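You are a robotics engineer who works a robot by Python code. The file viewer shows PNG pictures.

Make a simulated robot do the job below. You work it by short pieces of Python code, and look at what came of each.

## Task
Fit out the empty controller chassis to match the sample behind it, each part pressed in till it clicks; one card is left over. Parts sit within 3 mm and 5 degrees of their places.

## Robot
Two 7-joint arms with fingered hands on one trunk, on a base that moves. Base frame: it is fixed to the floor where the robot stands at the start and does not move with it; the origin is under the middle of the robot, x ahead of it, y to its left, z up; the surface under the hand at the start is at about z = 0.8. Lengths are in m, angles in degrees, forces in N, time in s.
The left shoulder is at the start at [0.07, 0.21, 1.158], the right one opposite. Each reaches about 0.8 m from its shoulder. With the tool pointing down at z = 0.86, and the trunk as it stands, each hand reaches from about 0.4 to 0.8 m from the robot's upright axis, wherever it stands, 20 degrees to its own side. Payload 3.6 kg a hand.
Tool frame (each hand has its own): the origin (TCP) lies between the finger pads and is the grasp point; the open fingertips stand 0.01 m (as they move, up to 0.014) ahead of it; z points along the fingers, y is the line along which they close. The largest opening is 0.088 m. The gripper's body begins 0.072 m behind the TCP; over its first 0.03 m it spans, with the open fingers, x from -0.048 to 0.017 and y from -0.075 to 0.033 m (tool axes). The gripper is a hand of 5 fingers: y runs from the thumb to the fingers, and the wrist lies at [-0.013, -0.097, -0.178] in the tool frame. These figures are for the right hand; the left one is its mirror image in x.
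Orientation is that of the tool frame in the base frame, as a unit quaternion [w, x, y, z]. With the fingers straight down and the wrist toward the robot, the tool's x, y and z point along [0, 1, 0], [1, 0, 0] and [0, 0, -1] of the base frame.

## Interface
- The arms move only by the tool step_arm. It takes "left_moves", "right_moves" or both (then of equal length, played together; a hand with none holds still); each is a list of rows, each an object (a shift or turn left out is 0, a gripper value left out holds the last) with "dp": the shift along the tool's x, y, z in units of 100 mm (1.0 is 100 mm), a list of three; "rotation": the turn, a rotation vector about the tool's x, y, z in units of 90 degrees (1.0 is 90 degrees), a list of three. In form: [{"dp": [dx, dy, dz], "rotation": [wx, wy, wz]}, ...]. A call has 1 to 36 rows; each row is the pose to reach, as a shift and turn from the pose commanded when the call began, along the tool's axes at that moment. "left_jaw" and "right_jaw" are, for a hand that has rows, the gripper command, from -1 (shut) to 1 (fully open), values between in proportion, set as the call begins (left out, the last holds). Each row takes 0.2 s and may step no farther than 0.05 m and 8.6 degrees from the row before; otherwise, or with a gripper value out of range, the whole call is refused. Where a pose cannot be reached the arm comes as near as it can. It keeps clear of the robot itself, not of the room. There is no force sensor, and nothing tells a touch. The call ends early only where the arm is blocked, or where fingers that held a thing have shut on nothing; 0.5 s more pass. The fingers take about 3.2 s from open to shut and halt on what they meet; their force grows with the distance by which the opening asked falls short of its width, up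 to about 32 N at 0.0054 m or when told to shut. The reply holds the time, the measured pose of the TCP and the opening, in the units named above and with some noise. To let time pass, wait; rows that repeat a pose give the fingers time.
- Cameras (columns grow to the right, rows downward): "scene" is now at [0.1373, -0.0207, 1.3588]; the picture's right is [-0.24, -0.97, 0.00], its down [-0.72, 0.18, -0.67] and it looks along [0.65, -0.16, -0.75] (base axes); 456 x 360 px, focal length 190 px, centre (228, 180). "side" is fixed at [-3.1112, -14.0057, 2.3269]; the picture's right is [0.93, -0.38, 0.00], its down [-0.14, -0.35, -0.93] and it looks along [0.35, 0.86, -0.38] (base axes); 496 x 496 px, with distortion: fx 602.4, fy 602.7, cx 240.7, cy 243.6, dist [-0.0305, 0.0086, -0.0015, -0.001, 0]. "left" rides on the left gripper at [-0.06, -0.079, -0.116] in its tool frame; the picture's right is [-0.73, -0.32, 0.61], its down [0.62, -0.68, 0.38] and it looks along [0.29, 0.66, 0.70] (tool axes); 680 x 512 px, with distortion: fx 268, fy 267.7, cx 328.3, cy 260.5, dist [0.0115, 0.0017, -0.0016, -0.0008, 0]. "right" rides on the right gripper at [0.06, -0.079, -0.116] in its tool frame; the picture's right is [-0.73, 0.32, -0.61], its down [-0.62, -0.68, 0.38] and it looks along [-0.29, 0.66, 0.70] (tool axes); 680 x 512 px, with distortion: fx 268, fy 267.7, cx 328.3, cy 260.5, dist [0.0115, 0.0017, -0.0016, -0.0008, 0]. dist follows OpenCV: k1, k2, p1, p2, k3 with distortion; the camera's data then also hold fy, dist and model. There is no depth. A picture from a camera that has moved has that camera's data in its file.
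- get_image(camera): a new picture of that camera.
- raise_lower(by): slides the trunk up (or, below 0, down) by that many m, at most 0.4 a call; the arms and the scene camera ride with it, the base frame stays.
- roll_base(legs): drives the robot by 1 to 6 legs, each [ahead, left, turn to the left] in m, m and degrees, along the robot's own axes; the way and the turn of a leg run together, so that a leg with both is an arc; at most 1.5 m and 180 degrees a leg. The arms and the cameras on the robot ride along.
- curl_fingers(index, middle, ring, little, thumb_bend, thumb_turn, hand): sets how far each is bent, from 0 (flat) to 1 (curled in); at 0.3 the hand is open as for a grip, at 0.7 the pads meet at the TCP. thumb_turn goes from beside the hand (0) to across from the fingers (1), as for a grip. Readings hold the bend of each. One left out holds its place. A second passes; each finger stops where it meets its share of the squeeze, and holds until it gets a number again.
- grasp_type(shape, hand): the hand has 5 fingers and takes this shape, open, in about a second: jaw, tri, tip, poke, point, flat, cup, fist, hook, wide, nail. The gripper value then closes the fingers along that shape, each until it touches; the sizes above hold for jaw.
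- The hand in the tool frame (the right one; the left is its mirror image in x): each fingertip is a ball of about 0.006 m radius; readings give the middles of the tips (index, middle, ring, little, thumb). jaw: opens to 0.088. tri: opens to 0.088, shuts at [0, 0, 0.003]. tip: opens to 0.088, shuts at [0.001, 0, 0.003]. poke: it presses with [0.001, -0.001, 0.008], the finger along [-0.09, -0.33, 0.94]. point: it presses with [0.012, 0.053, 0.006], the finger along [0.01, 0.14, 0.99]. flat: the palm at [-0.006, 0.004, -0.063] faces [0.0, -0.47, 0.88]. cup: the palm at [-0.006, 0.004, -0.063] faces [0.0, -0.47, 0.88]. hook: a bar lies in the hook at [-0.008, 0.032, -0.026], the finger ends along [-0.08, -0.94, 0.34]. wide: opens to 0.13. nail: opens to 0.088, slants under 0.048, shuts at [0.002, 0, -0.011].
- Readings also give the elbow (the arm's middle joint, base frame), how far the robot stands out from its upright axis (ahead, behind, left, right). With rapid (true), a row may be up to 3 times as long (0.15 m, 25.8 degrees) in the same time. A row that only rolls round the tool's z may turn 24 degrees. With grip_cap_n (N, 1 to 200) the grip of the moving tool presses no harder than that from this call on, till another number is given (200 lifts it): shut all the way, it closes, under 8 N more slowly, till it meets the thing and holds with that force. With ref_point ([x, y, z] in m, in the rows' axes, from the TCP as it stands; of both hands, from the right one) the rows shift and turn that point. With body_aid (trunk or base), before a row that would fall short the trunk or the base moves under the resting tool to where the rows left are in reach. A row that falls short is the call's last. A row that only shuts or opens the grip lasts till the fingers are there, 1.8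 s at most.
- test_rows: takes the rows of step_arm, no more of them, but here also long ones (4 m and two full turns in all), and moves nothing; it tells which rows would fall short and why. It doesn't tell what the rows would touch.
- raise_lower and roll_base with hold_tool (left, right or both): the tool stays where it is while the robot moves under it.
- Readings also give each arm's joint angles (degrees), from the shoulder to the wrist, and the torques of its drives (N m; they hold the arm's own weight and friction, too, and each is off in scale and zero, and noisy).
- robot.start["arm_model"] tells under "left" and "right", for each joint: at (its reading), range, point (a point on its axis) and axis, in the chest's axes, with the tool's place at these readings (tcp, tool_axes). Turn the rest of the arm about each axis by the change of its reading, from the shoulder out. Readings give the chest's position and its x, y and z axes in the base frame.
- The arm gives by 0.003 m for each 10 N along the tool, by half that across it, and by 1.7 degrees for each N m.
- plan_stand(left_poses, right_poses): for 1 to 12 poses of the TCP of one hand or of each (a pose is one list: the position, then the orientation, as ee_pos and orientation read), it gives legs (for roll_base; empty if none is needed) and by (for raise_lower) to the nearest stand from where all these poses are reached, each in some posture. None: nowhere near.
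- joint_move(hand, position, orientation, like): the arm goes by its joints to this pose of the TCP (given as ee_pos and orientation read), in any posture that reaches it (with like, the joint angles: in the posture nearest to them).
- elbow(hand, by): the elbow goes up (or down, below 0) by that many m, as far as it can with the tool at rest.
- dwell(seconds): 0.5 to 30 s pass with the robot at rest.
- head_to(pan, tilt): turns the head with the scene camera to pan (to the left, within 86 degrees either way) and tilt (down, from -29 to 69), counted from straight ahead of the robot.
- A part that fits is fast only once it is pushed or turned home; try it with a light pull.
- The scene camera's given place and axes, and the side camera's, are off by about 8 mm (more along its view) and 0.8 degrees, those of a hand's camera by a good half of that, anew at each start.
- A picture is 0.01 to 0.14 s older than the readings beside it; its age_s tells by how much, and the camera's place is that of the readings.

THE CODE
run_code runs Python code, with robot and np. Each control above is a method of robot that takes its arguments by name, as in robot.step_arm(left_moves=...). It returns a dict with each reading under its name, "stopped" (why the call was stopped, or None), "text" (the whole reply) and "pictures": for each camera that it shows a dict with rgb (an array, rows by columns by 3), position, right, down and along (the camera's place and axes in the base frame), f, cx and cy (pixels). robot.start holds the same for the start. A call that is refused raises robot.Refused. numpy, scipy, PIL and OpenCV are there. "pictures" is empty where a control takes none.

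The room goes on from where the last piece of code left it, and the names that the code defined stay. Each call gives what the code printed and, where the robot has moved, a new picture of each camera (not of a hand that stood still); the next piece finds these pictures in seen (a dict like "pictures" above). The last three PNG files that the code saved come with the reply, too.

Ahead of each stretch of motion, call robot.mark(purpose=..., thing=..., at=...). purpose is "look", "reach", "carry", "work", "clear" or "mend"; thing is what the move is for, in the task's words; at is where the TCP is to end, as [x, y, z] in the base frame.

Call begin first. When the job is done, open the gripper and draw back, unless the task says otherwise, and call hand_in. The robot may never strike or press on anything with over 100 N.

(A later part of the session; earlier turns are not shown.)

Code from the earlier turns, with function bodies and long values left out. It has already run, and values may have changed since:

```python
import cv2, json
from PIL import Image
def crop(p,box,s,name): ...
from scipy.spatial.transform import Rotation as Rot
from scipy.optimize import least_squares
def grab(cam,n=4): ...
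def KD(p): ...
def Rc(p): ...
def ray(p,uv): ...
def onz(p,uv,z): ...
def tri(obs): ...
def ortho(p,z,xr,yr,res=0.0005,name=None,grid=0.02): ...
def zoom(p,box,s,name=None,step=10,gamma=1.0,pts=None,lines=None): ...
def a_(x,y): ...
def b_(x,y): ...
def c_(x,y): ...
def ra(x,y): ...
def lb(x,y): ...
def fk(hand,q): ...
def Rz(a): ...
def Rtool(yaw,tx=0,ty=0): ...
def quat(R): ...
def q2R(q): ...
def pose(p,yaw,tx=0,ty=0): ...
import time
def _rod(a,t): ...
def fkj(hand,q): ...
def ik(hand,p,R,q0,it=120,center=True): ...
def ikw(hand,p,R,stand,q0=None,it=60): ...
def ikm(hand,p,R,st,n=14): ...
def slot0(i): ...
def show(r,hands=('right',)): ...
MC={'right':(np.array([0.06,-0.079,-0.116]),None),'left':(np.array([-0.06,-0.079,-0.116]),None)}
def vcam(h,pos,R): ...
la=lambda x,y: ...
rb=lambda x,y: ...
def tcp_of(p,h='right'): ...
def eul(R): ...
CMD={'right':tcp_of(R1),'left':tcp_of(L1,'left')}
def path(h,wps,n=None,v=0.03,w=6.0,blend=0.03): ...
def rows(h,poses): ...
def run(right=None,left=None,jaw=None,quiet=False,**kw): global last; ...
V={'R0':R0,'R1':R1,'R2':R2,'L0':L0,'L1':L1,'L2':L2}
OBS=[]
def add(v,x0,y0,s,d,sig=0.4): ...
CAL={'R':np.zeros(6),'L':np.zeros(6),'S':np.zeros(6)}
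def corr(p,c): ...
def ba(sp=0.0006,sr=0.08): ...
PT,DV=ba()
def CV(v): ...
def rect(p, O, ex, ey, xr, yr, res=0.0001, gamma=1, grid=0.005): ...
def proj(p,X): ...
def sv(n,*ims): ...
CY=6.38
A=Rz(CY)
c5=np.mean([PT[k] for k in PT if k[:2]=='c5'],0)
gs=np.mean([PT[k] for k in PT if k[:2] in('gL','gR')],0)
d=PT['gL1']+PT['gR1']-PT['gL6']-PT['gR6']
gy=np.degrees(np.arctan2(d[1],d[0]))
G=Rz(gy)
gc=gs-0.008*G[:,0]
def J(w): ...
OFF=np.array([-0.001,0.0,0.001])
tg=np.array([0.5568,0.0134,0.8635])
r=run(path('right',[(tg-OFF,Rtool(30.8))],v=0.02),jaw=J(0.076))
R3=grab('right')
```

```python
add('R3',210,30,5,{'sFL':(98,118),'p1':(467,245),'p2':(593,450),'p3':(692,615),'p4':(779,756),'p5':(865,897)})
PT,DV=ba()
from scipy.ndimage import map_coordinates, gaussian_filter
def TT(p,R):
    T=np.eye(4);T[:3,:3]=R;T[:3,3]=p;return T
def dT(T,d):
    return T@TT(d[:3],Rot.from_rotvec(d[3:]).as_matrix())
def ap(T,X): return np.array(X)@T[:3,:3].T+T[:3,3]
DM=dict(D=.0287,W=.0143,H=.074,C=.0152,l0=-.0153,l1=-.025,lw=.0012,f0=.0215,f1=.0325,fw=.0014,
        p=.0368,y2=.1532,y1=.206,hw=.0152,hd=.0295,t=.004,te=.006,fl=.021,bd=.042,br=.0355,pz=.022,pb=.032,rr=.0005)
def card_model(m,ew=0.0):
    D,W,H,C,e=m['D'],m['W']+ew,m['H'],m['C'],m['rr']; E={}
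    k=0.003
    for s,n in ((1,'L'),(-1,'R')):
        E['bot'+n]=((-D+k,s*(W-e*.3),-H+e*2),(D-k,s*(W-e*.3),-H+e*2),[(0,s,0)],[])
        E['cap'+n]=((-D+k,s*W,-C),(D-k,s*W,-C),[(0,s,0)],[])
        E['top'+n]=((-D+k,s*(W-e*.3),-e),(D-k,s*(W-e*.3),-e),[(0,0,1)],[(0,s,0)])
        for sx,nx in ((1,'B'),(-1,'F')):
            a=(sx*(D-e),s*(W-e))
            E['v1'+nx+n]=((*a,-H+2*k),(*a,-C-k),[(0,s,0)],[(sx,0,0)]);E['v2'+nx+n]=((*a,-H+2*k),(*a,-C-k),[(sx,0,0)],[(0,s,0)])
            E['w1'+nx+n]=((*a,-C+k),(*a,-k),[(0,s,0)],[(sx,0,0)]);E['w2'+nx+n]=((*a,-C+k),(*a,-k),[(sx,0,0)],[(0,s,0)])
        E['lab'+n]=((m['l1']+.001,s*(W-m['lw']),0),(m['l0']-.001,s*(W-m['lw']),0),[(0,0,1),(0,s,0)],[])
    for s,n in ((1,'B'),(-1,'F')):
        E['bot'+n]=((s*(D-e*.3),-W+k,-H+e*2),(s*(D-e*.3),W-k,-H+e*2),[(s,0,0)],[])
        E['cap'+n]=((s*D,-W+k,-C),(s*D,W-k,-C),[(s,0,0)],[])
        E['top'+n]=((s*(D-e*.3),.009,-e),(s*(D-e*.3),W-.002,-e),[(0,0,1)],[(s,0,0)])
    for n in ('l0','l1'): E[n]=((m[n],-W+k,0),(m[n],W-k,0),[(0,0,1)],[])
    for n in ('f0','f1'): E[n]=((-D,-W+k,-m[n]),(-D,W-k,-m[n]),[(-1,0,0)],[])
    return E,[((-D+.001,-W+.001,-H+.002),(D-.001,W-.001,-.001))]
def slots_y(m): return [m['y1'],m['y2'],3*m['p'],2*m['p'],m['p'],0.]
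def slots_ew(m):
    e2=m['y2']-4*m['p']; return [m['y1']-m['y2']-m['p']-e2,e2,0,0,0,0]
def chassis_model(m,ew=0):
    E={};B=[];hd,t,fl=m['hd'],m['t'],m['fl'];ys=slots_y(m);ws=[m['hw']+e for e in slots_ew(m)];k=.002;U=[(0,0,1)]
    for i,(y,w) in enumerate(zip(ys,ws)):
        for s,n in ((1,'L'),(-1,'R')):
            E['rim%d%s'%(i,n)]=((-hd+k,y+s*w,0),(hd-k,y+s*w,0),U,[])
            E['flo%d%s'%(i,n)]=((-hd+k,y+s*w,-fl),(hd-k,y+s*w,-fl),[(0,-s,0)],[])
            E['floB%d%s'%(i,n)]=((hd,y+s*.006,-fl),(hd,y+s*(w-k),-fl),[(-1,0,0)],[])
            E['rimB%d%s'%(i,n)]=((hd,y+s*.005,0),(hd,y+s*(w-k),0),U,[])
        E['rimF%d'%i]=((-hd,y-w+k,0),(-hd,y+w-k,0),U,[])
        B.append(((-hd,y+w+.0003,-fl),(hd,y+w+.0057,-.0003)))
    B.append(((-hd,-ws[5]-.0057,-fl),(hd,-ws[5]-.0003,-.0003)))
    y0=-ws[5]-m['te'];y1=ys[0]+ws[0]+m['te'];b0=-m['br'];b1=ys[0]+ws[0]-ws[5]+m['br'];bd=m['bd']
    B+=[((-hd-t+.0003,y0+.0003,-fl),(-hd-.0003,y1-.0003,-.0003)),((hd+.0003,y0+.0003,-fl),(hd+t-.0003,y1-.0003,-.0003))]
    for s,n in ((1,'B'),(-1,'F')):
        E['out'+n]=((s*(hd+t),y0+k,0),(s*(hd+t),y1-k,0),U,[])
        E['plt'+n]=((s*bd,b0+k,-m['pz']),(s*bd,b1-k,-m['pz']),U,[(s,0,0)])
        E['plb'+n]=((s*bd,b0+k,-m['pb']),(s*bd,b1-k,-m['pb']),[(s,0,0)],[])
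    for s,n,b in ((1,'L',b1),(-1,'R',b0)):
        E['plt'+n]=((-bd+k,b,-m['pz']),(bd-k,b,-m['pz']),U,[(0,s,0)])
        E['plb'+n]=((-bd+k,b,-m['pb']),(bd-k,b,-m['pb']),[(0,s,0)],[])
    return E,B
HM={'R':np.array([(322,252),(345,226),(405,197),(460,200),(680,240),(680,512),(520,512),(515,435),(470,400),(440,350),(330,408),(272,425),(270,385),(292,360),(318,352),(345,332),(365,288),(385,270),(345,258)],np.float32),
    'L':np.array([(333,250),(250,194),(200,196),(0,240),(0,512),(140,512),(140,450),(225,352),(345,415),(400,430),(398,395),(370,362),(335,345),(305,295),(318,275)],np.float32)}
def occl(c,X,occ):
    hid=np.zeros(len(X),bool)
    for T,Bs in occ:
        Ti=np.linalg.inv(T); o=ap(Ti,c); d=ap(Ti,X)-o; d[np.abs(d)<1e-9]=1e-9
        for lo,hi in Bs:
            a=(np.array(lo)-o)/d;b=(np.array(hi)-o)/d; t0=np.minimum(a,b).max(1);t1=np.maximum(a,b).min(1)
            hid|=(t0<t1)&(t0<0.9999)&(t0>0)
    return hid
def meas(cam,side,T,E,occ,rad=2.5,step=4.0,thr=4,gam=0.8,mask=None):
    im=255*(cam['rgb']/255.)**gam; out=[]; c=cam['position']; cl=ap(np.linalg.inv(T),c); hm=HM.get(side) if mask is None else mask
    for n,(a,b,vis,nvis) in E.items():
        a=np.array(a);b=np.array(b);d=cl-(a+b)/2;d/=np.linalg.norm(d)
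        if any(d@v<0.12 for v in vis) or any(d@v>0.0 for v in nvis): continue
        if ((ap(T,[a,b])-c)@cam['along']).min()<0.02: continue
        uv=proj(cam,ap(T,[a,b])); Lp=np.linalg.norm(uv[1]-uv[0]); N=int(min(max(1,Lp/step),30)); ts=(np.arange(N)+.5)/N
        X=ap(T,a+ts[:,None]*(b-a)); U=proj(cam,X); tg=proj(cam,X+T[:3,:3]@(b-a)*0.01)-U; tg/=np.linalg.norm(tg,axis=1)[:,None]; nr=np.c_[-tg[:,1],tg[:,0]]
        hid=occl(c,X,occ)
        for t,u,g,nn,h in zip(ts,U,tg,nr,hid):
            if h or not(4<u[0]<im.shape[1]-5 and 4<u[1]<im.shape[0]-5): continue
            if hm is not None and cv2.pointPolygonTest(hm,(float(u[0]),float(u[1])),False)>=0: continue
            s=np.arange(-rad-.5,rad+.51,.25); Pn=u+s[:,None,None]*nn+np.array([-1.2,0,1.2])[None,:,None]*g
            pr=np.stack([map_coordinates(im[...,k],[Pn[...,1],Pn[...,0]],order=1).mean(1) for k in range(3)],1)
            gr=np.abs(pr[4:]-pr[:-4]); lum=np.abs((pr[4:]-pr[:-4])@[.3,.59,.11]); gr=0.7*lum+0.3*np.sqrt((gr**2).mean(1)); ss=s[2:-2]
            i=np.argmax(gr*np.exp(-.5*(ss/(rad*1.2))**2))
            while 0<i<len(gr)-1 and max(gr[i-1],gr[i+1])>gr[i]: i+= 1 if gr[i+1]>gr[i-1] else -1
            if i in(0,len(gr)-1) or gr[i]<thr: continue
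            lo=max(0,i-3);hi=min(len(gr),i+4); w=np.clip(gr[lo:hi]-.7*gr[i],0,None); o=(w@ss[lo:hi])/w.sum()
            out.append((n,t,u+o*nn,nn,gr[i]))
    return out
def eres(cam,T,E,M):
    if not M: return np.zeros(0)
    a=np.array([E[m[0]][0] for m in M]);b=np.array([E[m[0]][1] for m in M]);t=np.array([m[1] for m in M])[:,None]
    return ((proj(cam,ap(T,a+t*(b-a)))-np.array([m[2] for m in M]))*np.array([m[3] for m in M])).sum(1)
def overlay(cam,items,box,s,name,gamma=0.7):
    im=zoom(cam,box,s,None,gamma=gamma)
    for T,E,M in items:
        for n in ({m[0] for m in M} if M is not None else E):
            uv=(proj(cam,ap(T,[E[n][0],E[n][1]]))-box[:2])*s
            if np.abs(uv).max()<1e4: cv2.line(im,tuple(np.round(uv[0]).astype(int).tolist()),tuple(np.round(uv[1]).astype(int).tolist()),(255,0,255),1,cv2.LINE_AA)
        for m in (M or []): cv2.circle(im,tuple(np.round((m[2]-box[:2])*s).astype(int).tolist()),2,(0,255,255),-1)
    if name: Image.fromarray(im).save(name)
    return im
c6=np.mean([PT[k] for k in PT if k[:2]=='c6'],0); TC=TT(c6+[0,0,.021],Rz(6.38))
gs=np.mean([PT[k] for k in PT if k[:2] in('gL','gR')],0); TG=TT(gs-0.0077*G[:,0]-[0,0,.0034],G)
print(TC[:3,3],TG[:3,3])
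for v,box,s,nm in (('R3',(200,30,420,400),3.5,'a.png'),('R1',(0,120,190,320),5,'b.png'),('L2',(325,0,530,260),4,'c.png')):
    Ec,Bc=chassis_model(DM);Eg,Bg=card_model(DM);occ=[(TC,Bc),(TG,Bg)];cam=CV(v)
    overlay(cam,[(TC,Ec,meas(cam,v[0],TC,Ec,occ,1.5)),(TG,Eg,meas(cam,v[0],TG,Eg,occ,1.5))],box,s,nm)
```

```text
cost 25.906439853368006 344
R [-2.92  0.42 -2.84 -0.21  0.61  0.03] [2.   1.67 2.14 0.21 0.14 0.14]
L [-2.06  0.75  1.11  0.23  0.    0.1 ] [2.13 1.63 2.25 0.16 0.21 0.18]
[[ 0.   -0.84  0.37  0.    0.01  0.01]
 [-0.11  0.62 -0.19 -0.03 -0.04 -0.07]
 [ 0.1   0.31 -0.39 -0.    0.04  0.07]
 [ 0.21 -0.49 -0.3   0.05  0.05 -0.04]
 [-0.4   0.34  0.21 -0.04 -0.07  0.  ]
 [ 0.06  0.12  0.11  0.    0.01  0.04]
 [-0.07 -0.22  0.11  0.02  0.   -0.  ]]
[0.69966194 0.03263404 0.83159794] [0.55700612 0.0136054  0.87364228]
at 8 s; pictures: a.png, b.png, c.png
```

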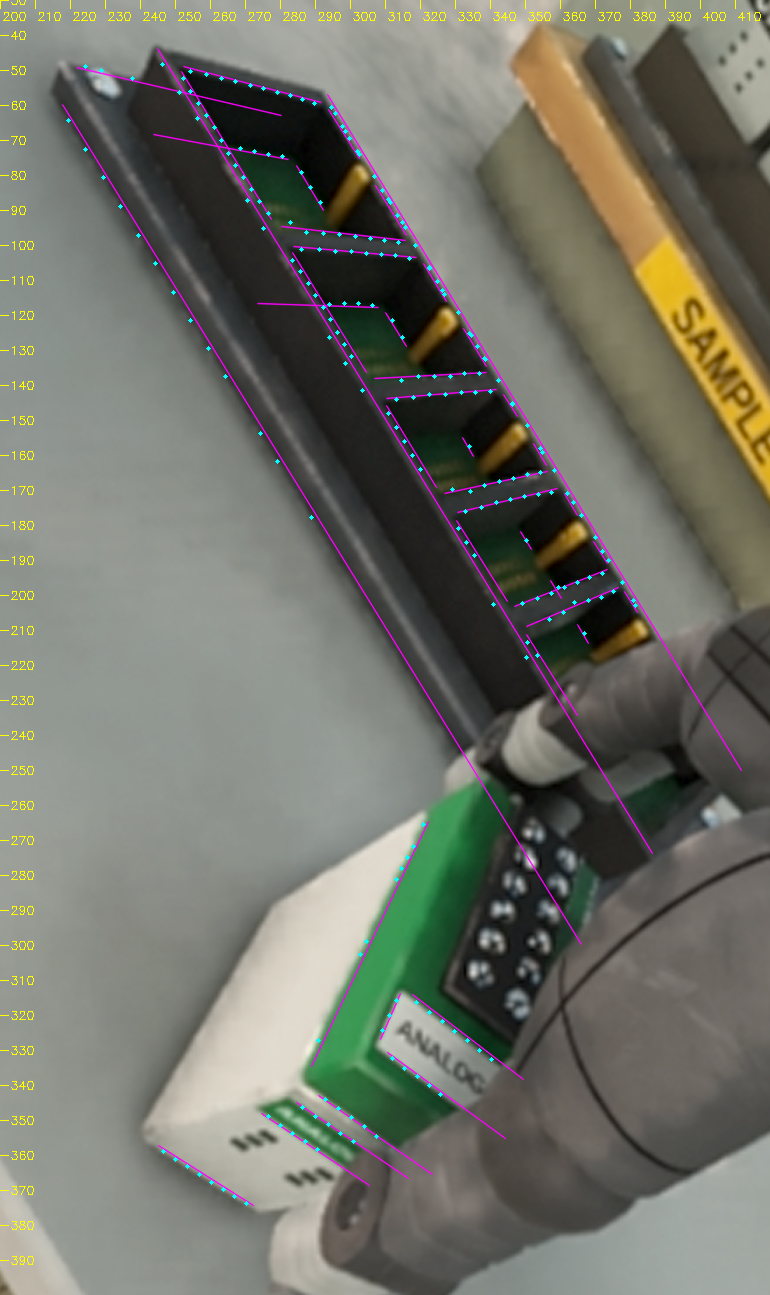

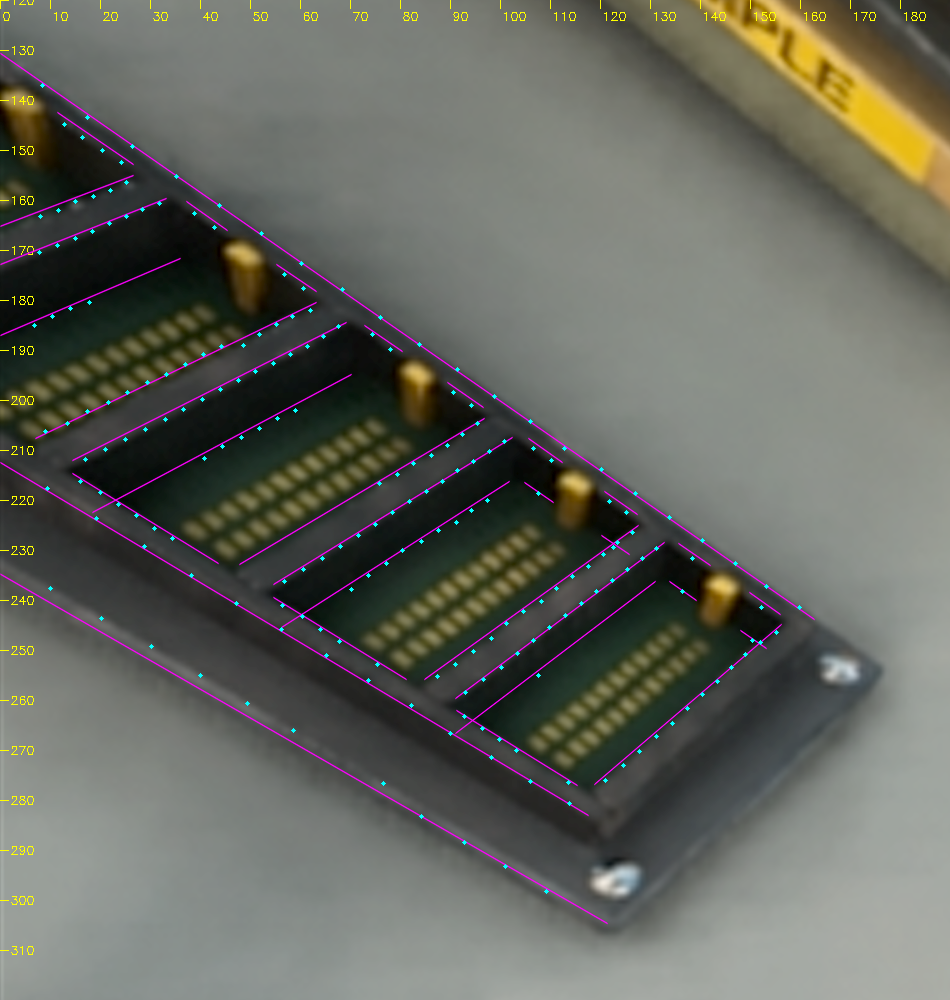

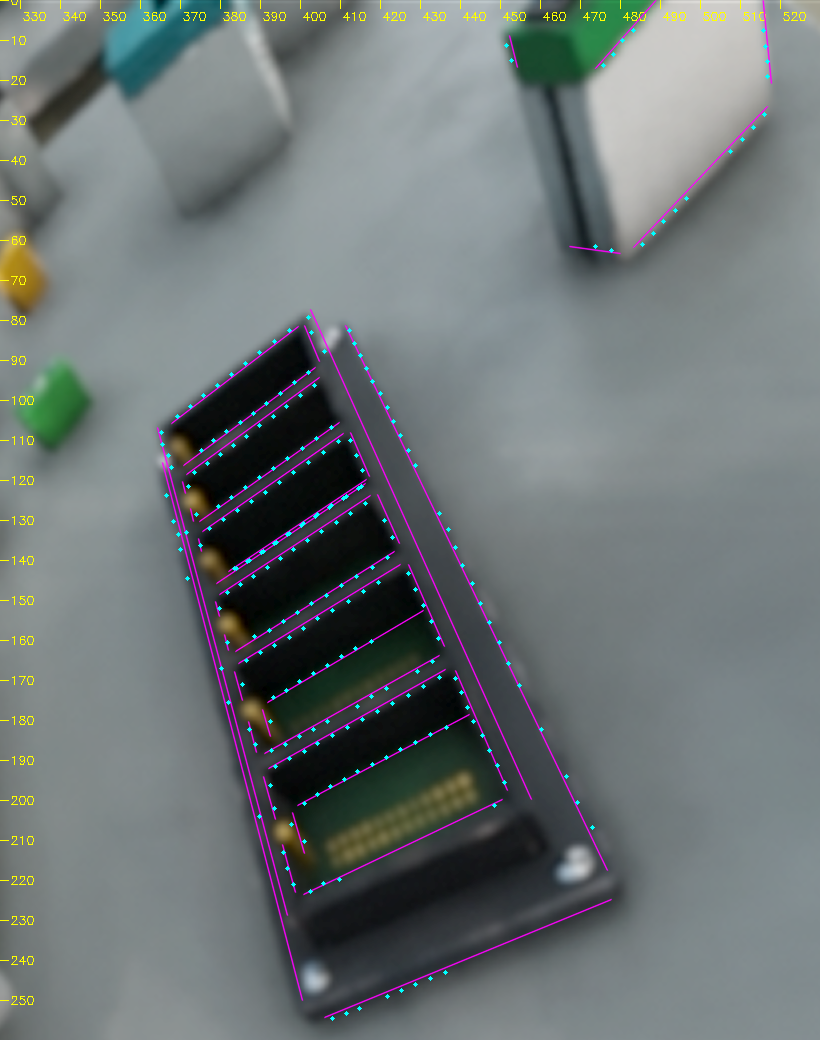

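```python
def meas(cam,side,T,E,occ,rad=2.5,step=4.0,thr=3,gam=2.0,mask=None):
    im=(cam['rgb']/255.)**gam; out=[]; c=cam['position']; cl=ap(np.linalg.inv(T),c); hm=HM.get(side) if mask is None else mask
    for n,(a,b,vis,nvis) in E.items():
        a=np.array(a);b=np.array(b);d=cl-(a+b)/2;d/=np.linalg.norm(d)
        if any(d@v<0.1 for v in vis) or any(d@v>0.0 for v in nvis): continue
        if ((ap(T,[a,b])-c)@cam['along']).min()<0.02: continue
        uv=proj(cam,ap(T,[a,b])); Lp=np.linalg.norm(uv[1]-uv[0]); N=int(min(max(1,Lp/step),30)); ts=(np.arange(N)+.5)/N
        X=ap(T,a+ts[:,None]*(b-a)); U=proj(cam,X); tg=proj(cam,X+T[:3,:3]@(b-a)*0.01)-U; tg/=np.linalg.norm(tg,axis=1)[:,None]; nr=np.c_[-tg[:,1],tg[:,0]]
        hid=occl(c,X,occ)
        for t,u,g,nn,h in zip(ts,U,tg,nr,hid):
            if h or not(4<u[0]<im.shape[1]-5 and 4<u[1]<im.shape[0]-5): continue
            if hm is not None and cv2.pointPolygonTest(hm,(float(u[0]),float(u[1])),False)>=0: continue
            s=np.arange(-rad-.75,rad+.76,.25); Pn=u+s[:,None,None]*nn+np.array([-1.2,0,1.2])[None,:,None]*g
            pr=np.stack([map_coordinates(im[...,k],[Pn[...,1],Pn[...,0]],order=1).mean(1) for k in range(3)],1)
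            df=pr[6:]-pr[:-6]; gr=0.7*np.abs(df@[.3,.59,.11])+0.3*np.sqrt((df**2).mean(1)); ss=s[3:-3]
            i=np.argmax(gr*np.exp(-.5*(ss/(rad*1.2))**2))
            while 0<i<len(gr)-1 and max(gr[i-1],gr[i+1])>gr[i]: i+= 1 if gr[i+1]>gr[i-1] else -1
            st=255*np.abs(pr[i+6]**(1/gam)-pr[i]**(1/gam)).mean()
            if i in(0,len(gr)-1) or st<thr: continue
            lo=max(0,i-4);hi=min(len(gr),i+5); w=np.clip(gr[lo:hi]-.75*gr[i],0,None); o=(w@ss[lo:hi])/w.sum()
            out.append((n,t,u+o*nn,nn,st))
    return out
def wts(M): return np.array([min(1,m[4]/15) for m in M])
def chpts(m):
    ys=slots_y(m);P={}
    for i in range(6):
        P['p%d'%(i+1)]=(m['px'],ys[i],m['pzz'])
        for a,sx in(('B',1),('F',-1)):
            for b,sy in(('L',1),('R',-1)): P['c%d%s%s'%(i+1,a,b)]=(sx*m['cx'],ys[i]+sy*.0031,-m['cz'])
    e=slots_ew(m)[0]
    for a,sx in(('B',1),('F',-1)):
        P['s'+a+'R']=(sx*m['sx'],-m['sy'],-m['sz']);P['s'+a+'L']=(sx*m['sx'],ys[0]+e+m['sy'],-m['sz'])
    return P
def cdpts(m):
    P={}
    for i in range(6):
        for b,sy in(('L',1),('R',-1)): P['g%s%d'%(b,i+1)]=(m['g0']-i*m['gp'],sy*.004,m['gz'])
    P['vL']=(-m['D'],.006,-m['vz']);P['vR']=(-m['D'],-.006,-m['vz']);return P
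DM.update(px=.0277,pzz=0.,cx=.020,cz=.021,sx=.036,sy=.0295,sz=.020,g0=.0228,gp=.00605,gz=.0034,vz=.044)
SP=np.r_[[.0006]*3,[np.radians(.08)]*3]; KK=np.r_[[1000]*3,[57.3]*3]
def yawT(T,d): return TT(T[:3,3]+d[:3],Rot.from_rotvec([0,0,d[3]]).as_matrix()@T[:3,:3])
GV=['R0','R2','R3','L0','L2']; OCC={}
def joint(rad):
    global TC,TG,DM
    vs=list(V);ks=[k for k in DM if k not in('te','fw')];Ec,Bc=chassis_model(DM);Eg,Bg=card_model(DM);occ=[(TC,Bc),(TG,Bg)]
    Mc={v:meas(CV(v),v[0],TC,Ec,OCC.get(v,occ),rad*.7,step=5) for v in vs};Mg={v:meas(CV(v),v[0],TG,Eg,occ,rad) if v in GV else [] for v in vs}
    Wc={v:wts(Mc[v]) for v in vs};Wg={v:wts(Mg[v]) for v in vs}; n=12+6*len(vs)
    def un(x):
        m=dict(DM);m.update(zip(ks,x[n+8:]));return {'R':x[:6],'L':x[6:12]},x[12:n].reshape(-1,6),yawT(TC,x[n:n+4]),yawT(TG,x[n+4:n+8]),m
    x0=np.r_[CAL['R'],CAL['L'],np.concatenate([DV.get(v,np.zeros(6)) for v in vs]),np.zeros(8),[DM[k] for k in ks]]
    def f(x):
        c,d,Tc,Tg,m=un(x);Ec=chassis_model(m)[0];Eg=card_model(m)[0];out=[]
        P={k:ap(Tc,p) for k,p in chpts(m).items()};P.update({k:ap(Tg,p) for k,p in cdpts(m).items()})
        for i,v in enumerate(vs):
            cam=corr(V[v],c[v[0]]+d[i]); sg=.5 if v[0]=='R' else .8
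            out+=[eres(cam,Tc,Ec,Mc[v])*Wc[v]/sg,eres(cam,Tg,Eg,Mg[v])*Wg[v]/sg]
            o=[o for o in OBS if o[0]==v and o[1] in P]
            if o: out.append(((proj(cam,[P[a[1]] for a in o])-[a[2] for a in o])/np.array([a[3] for a in o])[:,None]).ravel())
        out+=[(d/SP).ravel(),(x[:12].reshape(2,6)/np.r_[[.003]*3,[np.radians(.35)]*3]).ravel(),(x[n+8:]-x0[n+8:])/.003]
        return np.concatenate(out)
    s=least_squares(f,x0,loss='soft_l1',x_scale=.001,max_nfev=12);c,d,TC,TG,DM=un(s.x);CAL.update(c);DV.update(zip(vs,d))
    print('cost',s.cost,len(s.fun),'R',(c['R']*KK).round(2),'L',(c['L']*KK).round(2))
    return Mc,Mg,d
t0=time.time()
for rad in (3,2.2): Mc,Mg,d=joint(rad)
print((d*KK).round(2));print({k:round(v*1000,2) for k,v in DM.items()})
def pT(T): return T[:3,3].round(4),Rot.from_matrix(T[:3,:3]).as_euler('xyz',degrees=True).round(2)
print(pT(TC),pT(TG),time.time()-t0)
Ec,Bc=chassis_model(DM);Eg,Bg=card_model(DM)
for v,box,s,nm in (('R3',(225,235,385,390),6,'a.png'),('R2',(195,90,380,390),4,'b.png')):
    overlay(CV(v),[(TC,Ec,Mc[v]),(TG,Eg,Mg[v])],box,s,nm)
```

```text
cost 550.4064390763767 2047 R [-2.24  0.28 -2.67 -0.36  0.52 -0.04] L [-1.84 -0.02  1.92  0.15  0.13  0.13]
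cost 293.1254421968436 2048 R [-2.11  1.12 -2.87 -0.3   0.55  0.  ] L [-2.05  0.16  1.48  0.17  0.19  0.03]
[[ 0.12 -1.05  0.21  0.04  0.05  0.03]
 [ 0.02  0.49 -0.64 -0.11 -0.02 -0.02]
 [-0.05  0.4  -0.06  0.    0.02  0.06]
 [ 0.55 -0.38  0.14  0.01  0.05 -0.08]
 [-0.31  0.48  0.11 -0.07 -0.04  0.05]
 [-0.21 -0.05 -0.21  0.05  0.    0.02]
 [-0.15 -0.16  0.24  0.02 -0.03 -0.08]]
{'D': np.float64(29.26), 'W': np.float64(15.03), 'H': np.float64(74.68), 'C': np.float64(14.83), 'l0': np.float64(-16.35), 'l1': np.float64(-25.4), 'lw': np.float64(2.36), 'f0': np.float64(20.74), 'f1': np.float64(32.04), 'fw': 1.4, 'p': np.float64(36.88), 'y2': np.float64(153.37), 'y1': np.float64(206.13), 'hw': np.float64(15.55), 'hd': np.float64(29.98), 't': np.float64(3.7), 'te': 6.0, 'fl': np.float64(21.4), 'bd': np.float64(42.04), 'br': np.float64(36.53), 'pz': np.float64(21.97), 'pb': np.float64(33.54), 'rr': np.float64(0.51), 'px': np.float64(27.69), 'pzz': np.float64(0.17), 'cx': np.float64(20.13), 'cz': np.float64(20.16), 'sx': np.float64(35.9), 'sy': np.float64(29.24), 'sz': np.float64(19.44), 'g0': np.float64(21.93), 'gp': np.float64(6.03), 'gz': np.float64(4.28), 'vz': np.float64(42.58)}
(array([0.6989, 0.0313, 0.8306]), array([0.  , 0.  , 6.37])) (array([0.5574, 0.013 , 0.8732]), array([ 0.  ,  0.  , 30.81])) 4.639114856719971
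at 8 s; pictures: a.png, b.png
```

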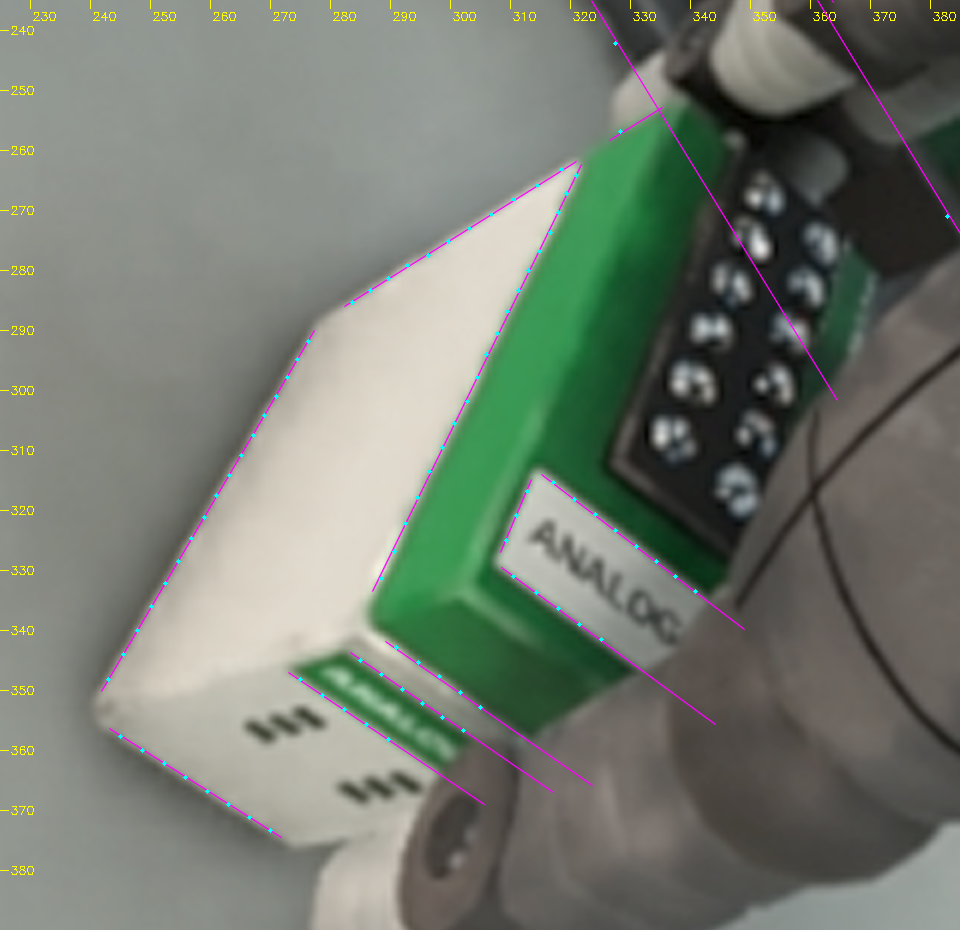

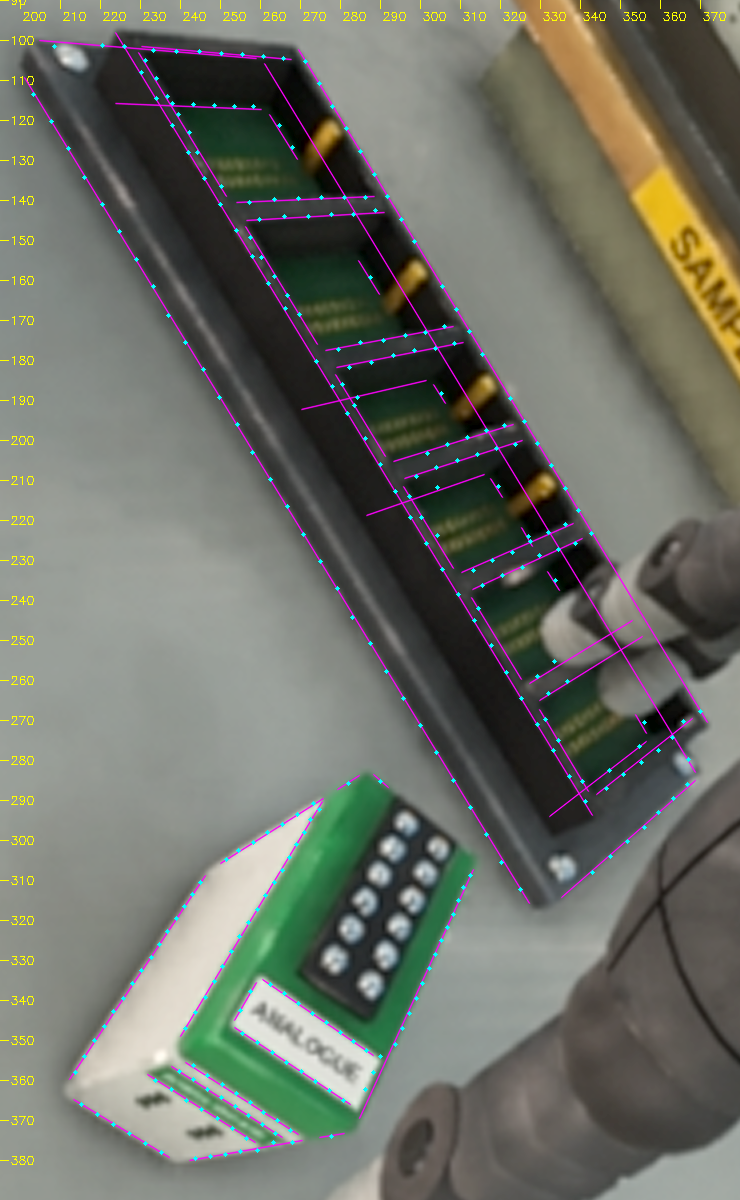

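```python
def fit_obj(cams,T0,model,sig=(.004,4),rads=(5,3,2),occ=(),upright=False,masks=None,quiet=False):
    E,B=model; T=T0.copy(); S=np.r_[np.ones(3)*sig[0],np.ones(3)*np.radians(sig[1])]; x=np.zeros(6)
    if upright: S[3:5]=1e-4
    for rad in rads:
        Ms=[meas(c,s,T,E,[(T,B)]+list(occ),rad,step=3,thr=6,mask=None if masks is None else masks[i]) for i,(c,s) in enumerate(cams)]
        f=lambda x:np.concatenate([eres(c,dT(T0,x),E,M)*wts(M)/(.4 if s=='R' else .8) for (c,s),M in zip(cams,Ms)]+[x/S])
        so=least_squares(f,x,loss='soft_l1' if rad>2.5 else 'cauchy',x_scale=S); x=so.x; T=dT(T0,x)
    if not quiet: print('fit n',[len(M) for M in Ms],'mad',np.median(np.abs(so.fun)).round(2),'d',(x*KK).round(2),'sd',(np.sqrt(np.diag(np.linalg.pinv(so.jac.T@so.jac)))*KK).round(2))
    return T,Ms
def fit_cam(p,side,items,occ=(),rads=(2.5,1.5),quiet=False):
    x=np.zeros(6); oc=[(T,m[1]) for T,m in items]+list(occ)
    for rad in rads:
        cam=corr(p,CAL[side]+x); Ms=[meas(cam,side,T,m[0],oc,rad) for T,m in items]
        f=lambda x:np.concatenate([eres(corr(p,CAL[side]+x),T,m[0],M)*wts(M)/(.6 if side=='R' else .9) for (T,m),M in zip(items,Ms)]+[x/SP/1.2])
        so=least_squares(f,x,loss='soft_l1',x_scale=SP); x=so.x
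    if not quiet: print('cam',side,'n',[len(M) for M in Ms],'mad',np.median(np.abs(so.fun)).round(2),'d',(x*KK).round(2))
    return corr(p,CAL[side]+x),Ms,x
def tool_of(cam):  # tool pose from a corrected right camera
    c=CAL['R']; M=Rc(cam)@Rot.from_rotvec(c[3:]).as_matrix().T; pos=cam['position']-M@c[:3]; R=M@MC['right'][1].T
    return TT(pos-R@MC['right'][0],R)
def hold(n=1): return [CMD['right']]*n
robot.mark(purpose='reach',thing='green analogue card',at=CMD['right'][0].tolist())
r=run(hold(),jaw=-1,grip_cap_n=24); print(r['right_fingertips'],r['right_bend'])
R4=grab('right'); L4=grab('left')
CH=chassis_model(DM); CD=card_model(DM)
cam,Mc,x=fit_cam(R4,'R',[(TC,CH)],[(TG,CD[1])])
T,Ms=fit_obj([(cam,'R')],TG,CD); print(pT(T))
overlay(cam,[(T,CD[0],Ms[0])],(225,225,395,415),5,'a.png');
```

```text
right t 10.6 tcp [0.555  0.0133 0.863 ] [-0.17  0.25 30.78] err mm [-2.8 -0.1  0.5] read [0.5565, 0.0132, 0.8611] w 0.0466 q [84.0, 44.0, -107.0, 127.0, -144.0, 62.0, -104.0]
[[0.0081, 0.0326, 0.0045], [-0.0076, 0.0331, 0.0033], [-0.0205, -0.0049, -0.0508], [-0.0302, -0.0061, -0.0564], [0.0006, -0.0304, 0.0032]] [0.45, 0.45, 0.99, 1.0, 0.52, 0.99]
cam R n [209] mad 0.34 d [ 0.26 -0.2  -0.33 -0.01 -0.07 -0.15]
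fit n [120] mad 0.15 d [-1.03  0.15  0.48  0.04  0.1  -0.  ] sd [0.24 0.18 0.46 0.09 0.11 0.13]
(array([0.5564, 0.0126, 0.8736]), array([ 0.04,  0.1 , 30.81]))
at 11 s; pictures: scene, right, side, a.png
```

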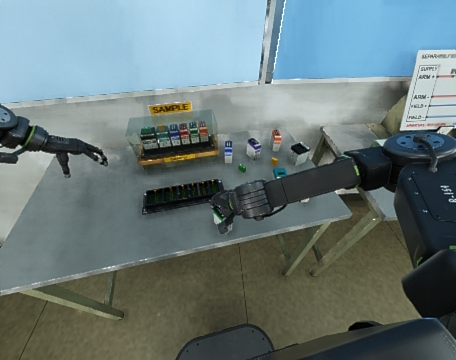

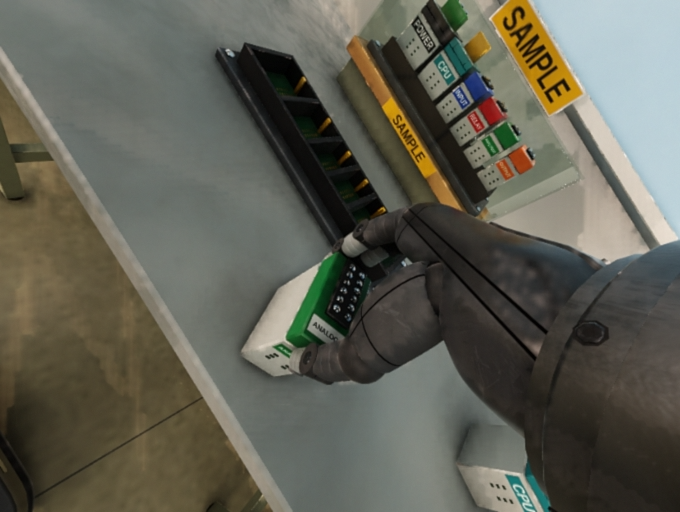

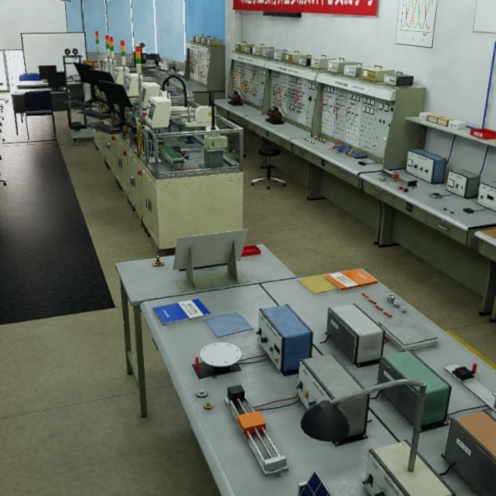

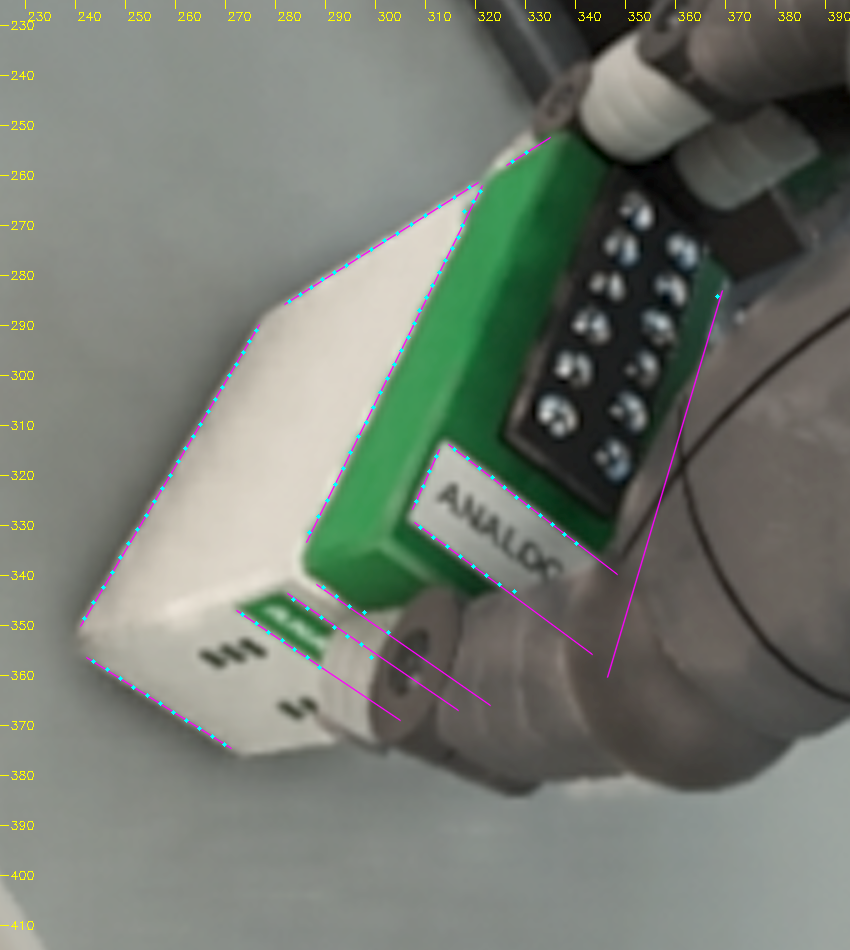

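```python
HM['R']=np.array([(322,252),(345,226),(405,197),(460,200),(680,240),(680,512),(520,512),(515,435),(470,400),(440,350),(380,388),(325,390),(288,372),(287,356),(297,345),(325,340),(345,330),(365,283),(385,270),(345,258)],np.float32)
HOPEN=np.array([(322,252),(345,226),(405,197),(460,200),(680,240),(680,512),(520,512),(515,435),(470,400),(440,350),(330,408),(272,425),(270,385),(292,360),(318,352),(345,332),(365,288),(380,272),(345,270)],np.float32)
def slotT(i,h):  # card frame (top centre) with its bottom h above the rim
    return TC@TT([0,slots_y(DM)[i-1],h+DM['H']],np.eye(3))
def cmd_for(Tnow,Tgoal):
    M=Tgoal@np.linalg.inv(Tnow)@TT(*CMD['right']); return M[:3,3],M[:3,:3]
PLACED={}
def observe(i,model,GH,name='a.png',sig=(.002,2),useL=True):
    global camR,camL,picR,picL
    picR=grab('right',3); picL=grab('left',3)
    T0=TT(*tcp_of(picR))@GH; items=[(TC,CH)]+list(PLACED.values())
    camR,Mc,x=fit_cam(picR,'R',items,[(T0,model[1])]); T0=tool_of(camR)@GH
    T,Ms=fit_obj([(camR,'R')],T0,model,sig,occ=[(t,m[1]) for t,m in items])
    def rep(T,n):
        X=np.linalg.inv(slotT(i,0))@T; b=ap(X,[0,0,-DM['H']])+[0,0,DM['H']]
        print(n,'bottom rel rim mm',(b*1000).round(2),'top',(X[:3,3]*1000).round(2),'rot',pT(X)[1])
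    rep(T,'R only'); print('tool',tool_of(camR)[:3,3].round(4),'tool-cmd',((tool_of(camR)[:3,3]-CMD['right'][0])*1000).round(2))
    im=overlay(camR,[(T,model[0],Ms[0]),(TC,CH[0],Mc[0])],(190,210,400,420),4,None)
    if useL:
        camL,Ml,x=fit_cam(picL,'L',items,[(T,model[1])])
        T,Ms=fit_obj([(camR,'R'),(camL,'L')],T,model,sig,rads=(3,2),occ=[(t,m[1]) for t,m in items]); rep(T,'R+L   ')
        u=proj(camL,ap(T,[0,0,-.05]))[0].astype(int)
        im=np.hstack([im,overlay(camL,[(T,model[0],Ms[1])],(u[0]-55,u[1]-70,u[0]+55,u[1]+70),6,None)])
    Image.fromarray(im).save(name)
    return T,np.linalg.inv(tool_of(camR))@T
GH=np.linalg.inv(tool_of(cam))@T; print(pT(GH))
p,R=cmd_for(T,slotT(5,0.008)); p0,Q=CMD['right']
robot.mark(purpose='carry',thing='green analogue card',at=p.tolist())
r=run(path('right',[(p0+[0,0,.06],Q),(p+[0,0,.02],R),(p,R)],v=0.025,blend=0.02))
T,GH=observe(5,CD,GH); print(pT(GH))
```

```text
(array([-0.0015,  0.0008, -0.0102]), array([-179.73,    0.25,   90.09]))
right t 13.5 tcp [0.6952 0.0704 0.9036] [-0.36 -0.08  6.37] err mm [-1.3  2.3  1.5] read [0.6953, 0.0705, 0.9029] w 0.0461 q [91.0, 23.0, -105.0, 94.0, -129.0, 68.0, -96.0]
cam R n [354] mad 0.4 d [ 3.14  1.03 -0.75 -0.02 -0.3   0.26]
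fit n [115] mad 0.14 d [-0.34 -0.03 -0.1  -0.1  -0.51 -0.64] sd [0.23 0.18 0.43 0.08 0.11 0.13]
R only bottom rel rim mm [ 1.54 -0.93  9.92] top [ 0.6  -1.15  9.92] rot [ 0.18 -0.72 -0.8 ]
tool [0.6949 0.0683 0.9051] tool-cmd [-1.54  0.2   2.94]
cam L n [193] mad 0.16 d [-0.35 -0.06  0.3   0.05 -0.02  0.01]
fit n [115, 64] mad 0.34 d [ 0.68 -0.47 -1.32  0.11  0.26  0.18] sd [0.13 0.11 0.24 0.08 0.08 0.14]
R+L    bottom rel rim mm [ 1.89 -1.25  8.61] top [ 1.29 -1.63  8.61] rot [ 0.29 -0.45 -0.62]
(array([-0.002 ,  0.0012, -0.0088]), array([-179.71,    0.49,   90.55]))
at 14 s; pictures: scene, right, side, a.png
```

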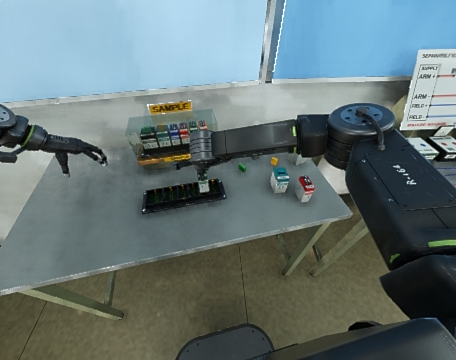

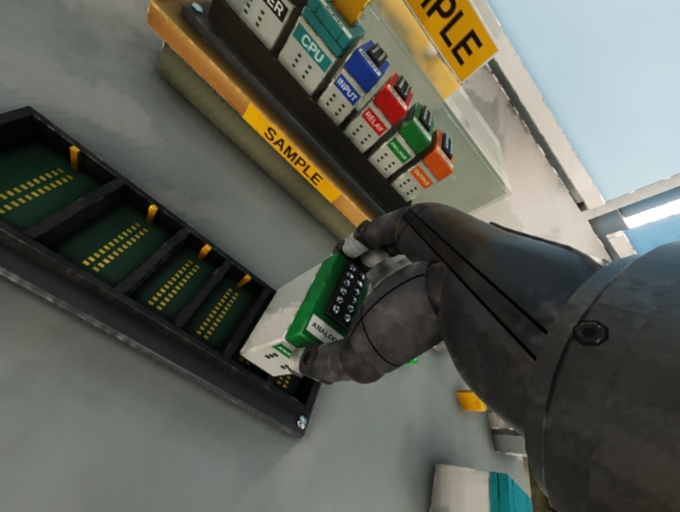

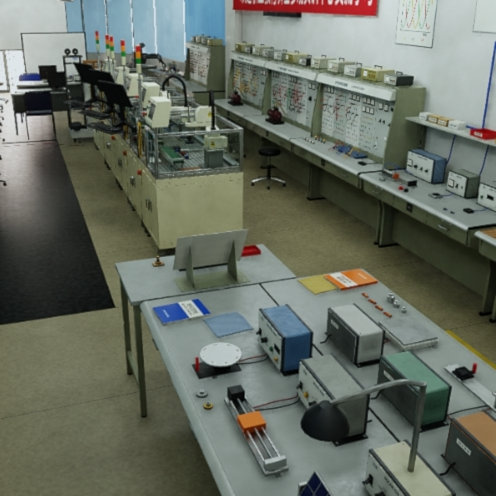

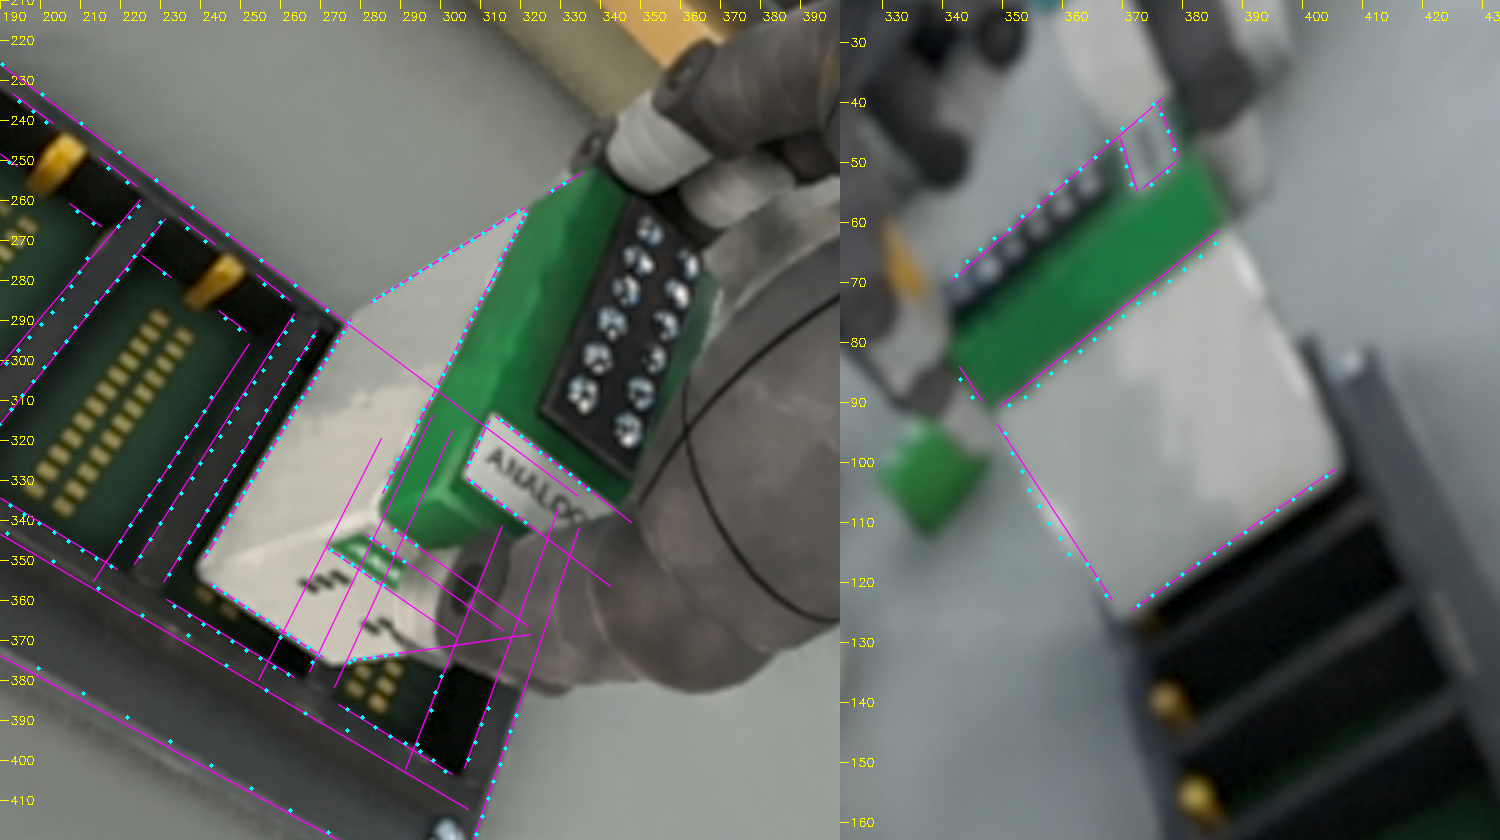

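```python
V['R5']=picR; OCC['R5']=[(TC,CH[1]),(T,CD[1])]; DV['R5']=fit_cam(picR,'R',[(TC,CH)],[(T,CD[1])])[2]
HG=HM['R']; HM['R']=HOPEN
SP=np.r_[[.001]*3,[np.radians(.12)]*3]
for rad in (2.2,2.0): Mc,Mg,d=joint(rad)
HM['R']=HG
print(list(V));print((d*KK).round(2));print({k:round(float(v)*1000,2) for k,v in DM.items()}); print(pT(TC),pT(TG))
CH=chassis_model(DM); CD=card_model(DM)
T,GH=observe(5,CD,GH); print(pT(GH))
overlay(CV('R5'),[(TC,CH[0],Mc['R5'])],(0,90,330,450),3.5,'b.png');
```

```text
cam R n [354] mad 0.4 d [ 3.14  1.03 -0.75 -0.02 -0.3   0.26]
cost 304.73863556938295 2334 R [-1.32  1.15 -2.52 -0.27  0.41 -0.05] L [-2.04  0.54  1.67  0.13  0.2  -0.08]
cost 267.0717714671373 2256 R [-1.53  1.48 -2.68 -0.27  0.44 -0.04] L [-1.83  0.47  1.28  0.12  0.19 -0.07]
['R0', 'R1', 'R2', 'L0', 'L1', 'L2', 'R3', 'R5']
[[-0.   -1.23  0.35  0.04  0.14  0.01]
 [-0.25  0.45  0.14 -0.07 -0.01  0.01]
 [-0.32  0.6  -0.2   0.04  0.03  0.05]
 [ 0.57 -0.77  0.19 -0.    0.03 -0.08]
 [-0.62  0.6   0.25 -0.05 -0.04  0.05]
 [-0.14  0.15 -0.31  0.08  0.03  0.01]
 [-0.55  0.04  0.06  0.05 -0.   -0.09]
 [ 1.8  -0.04 -0.66 -0.14 -0.08  0.01]]
{'D': 29.25, 'W': 15.05, 'H': 74.63, 'C': 14.74, 'l0': -16.28, 'l1': -25.34, 'lw': 2.41, 'f0': 20.65, 'f1': 31.97, 'fw': 1.4, 'p': 36.92, 'y2': 153.76, 'y1': 206.65, 'hw': 15.6, 'hd': 29.68, 't': 3.95, 'te': 6.0, 'fl': 21.05, 'bd': 41.51, 'br': 36.57, 'pz': 21.61, 'pb': 34.09, 'rr': 0.47, 'px': 27.87, 'pzz': 0.17, 'cx': 20.12, 'cz': 19.85, 'sx': 35.91, 'sy': 29.22, 'sz': 19.37, 'g0': 22.01, 'gp': 6.03, 'gz': 4.34, 'vz': 42.57}
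(array([0.699 , 0.0313, 0.83  ]), array([0.  , 0.  , 6.46])) (array([0.5573, 0.0127, 0.8728]), array([ 0. ,  0. , 30.9]))
cam R n [404] mad 0.31 d [ 1.58  0.32 -0.19 -0.11 -0.07  0.07]
fit n [115] mad 0.14 d [-0.51 -0.11  0.89 -0.06 -0.2  -0.09] sd [0.23 0.18 0.44 0.09 0.11 0.13]
R only bottom rel rim mm [ 2.02 -1.    9.39] top [ 1.15 -0.89  9.39] rot [-0.07 -0.67 -0.82]
tool [0.6952 0.0691 0.9044] tool-cmd [-1.26  0.98  2.24]
cam L n [195] mad 0.19 d [-0.48  0.4   0.48  0.1  -0.04  0.03]
fit n [115, 62] mad 0.25 d [ 0.36 -0.24 -0.68  0.05  0.14  0.09] sd [0.14 0.11 0.25 0.08 0.08 0.13]
R+L    bottom rel rim mm [ 2.21 -1.18  8.71] top [ 1.51 -1.13  8.71] rot [-0.03 -0.53 -0.73]
(array([-0.0023,  0.001 , -0.009 ]), array([-179.72,    0.55,   90.55]))
at 14 s; pictures: a.png, b.png
```

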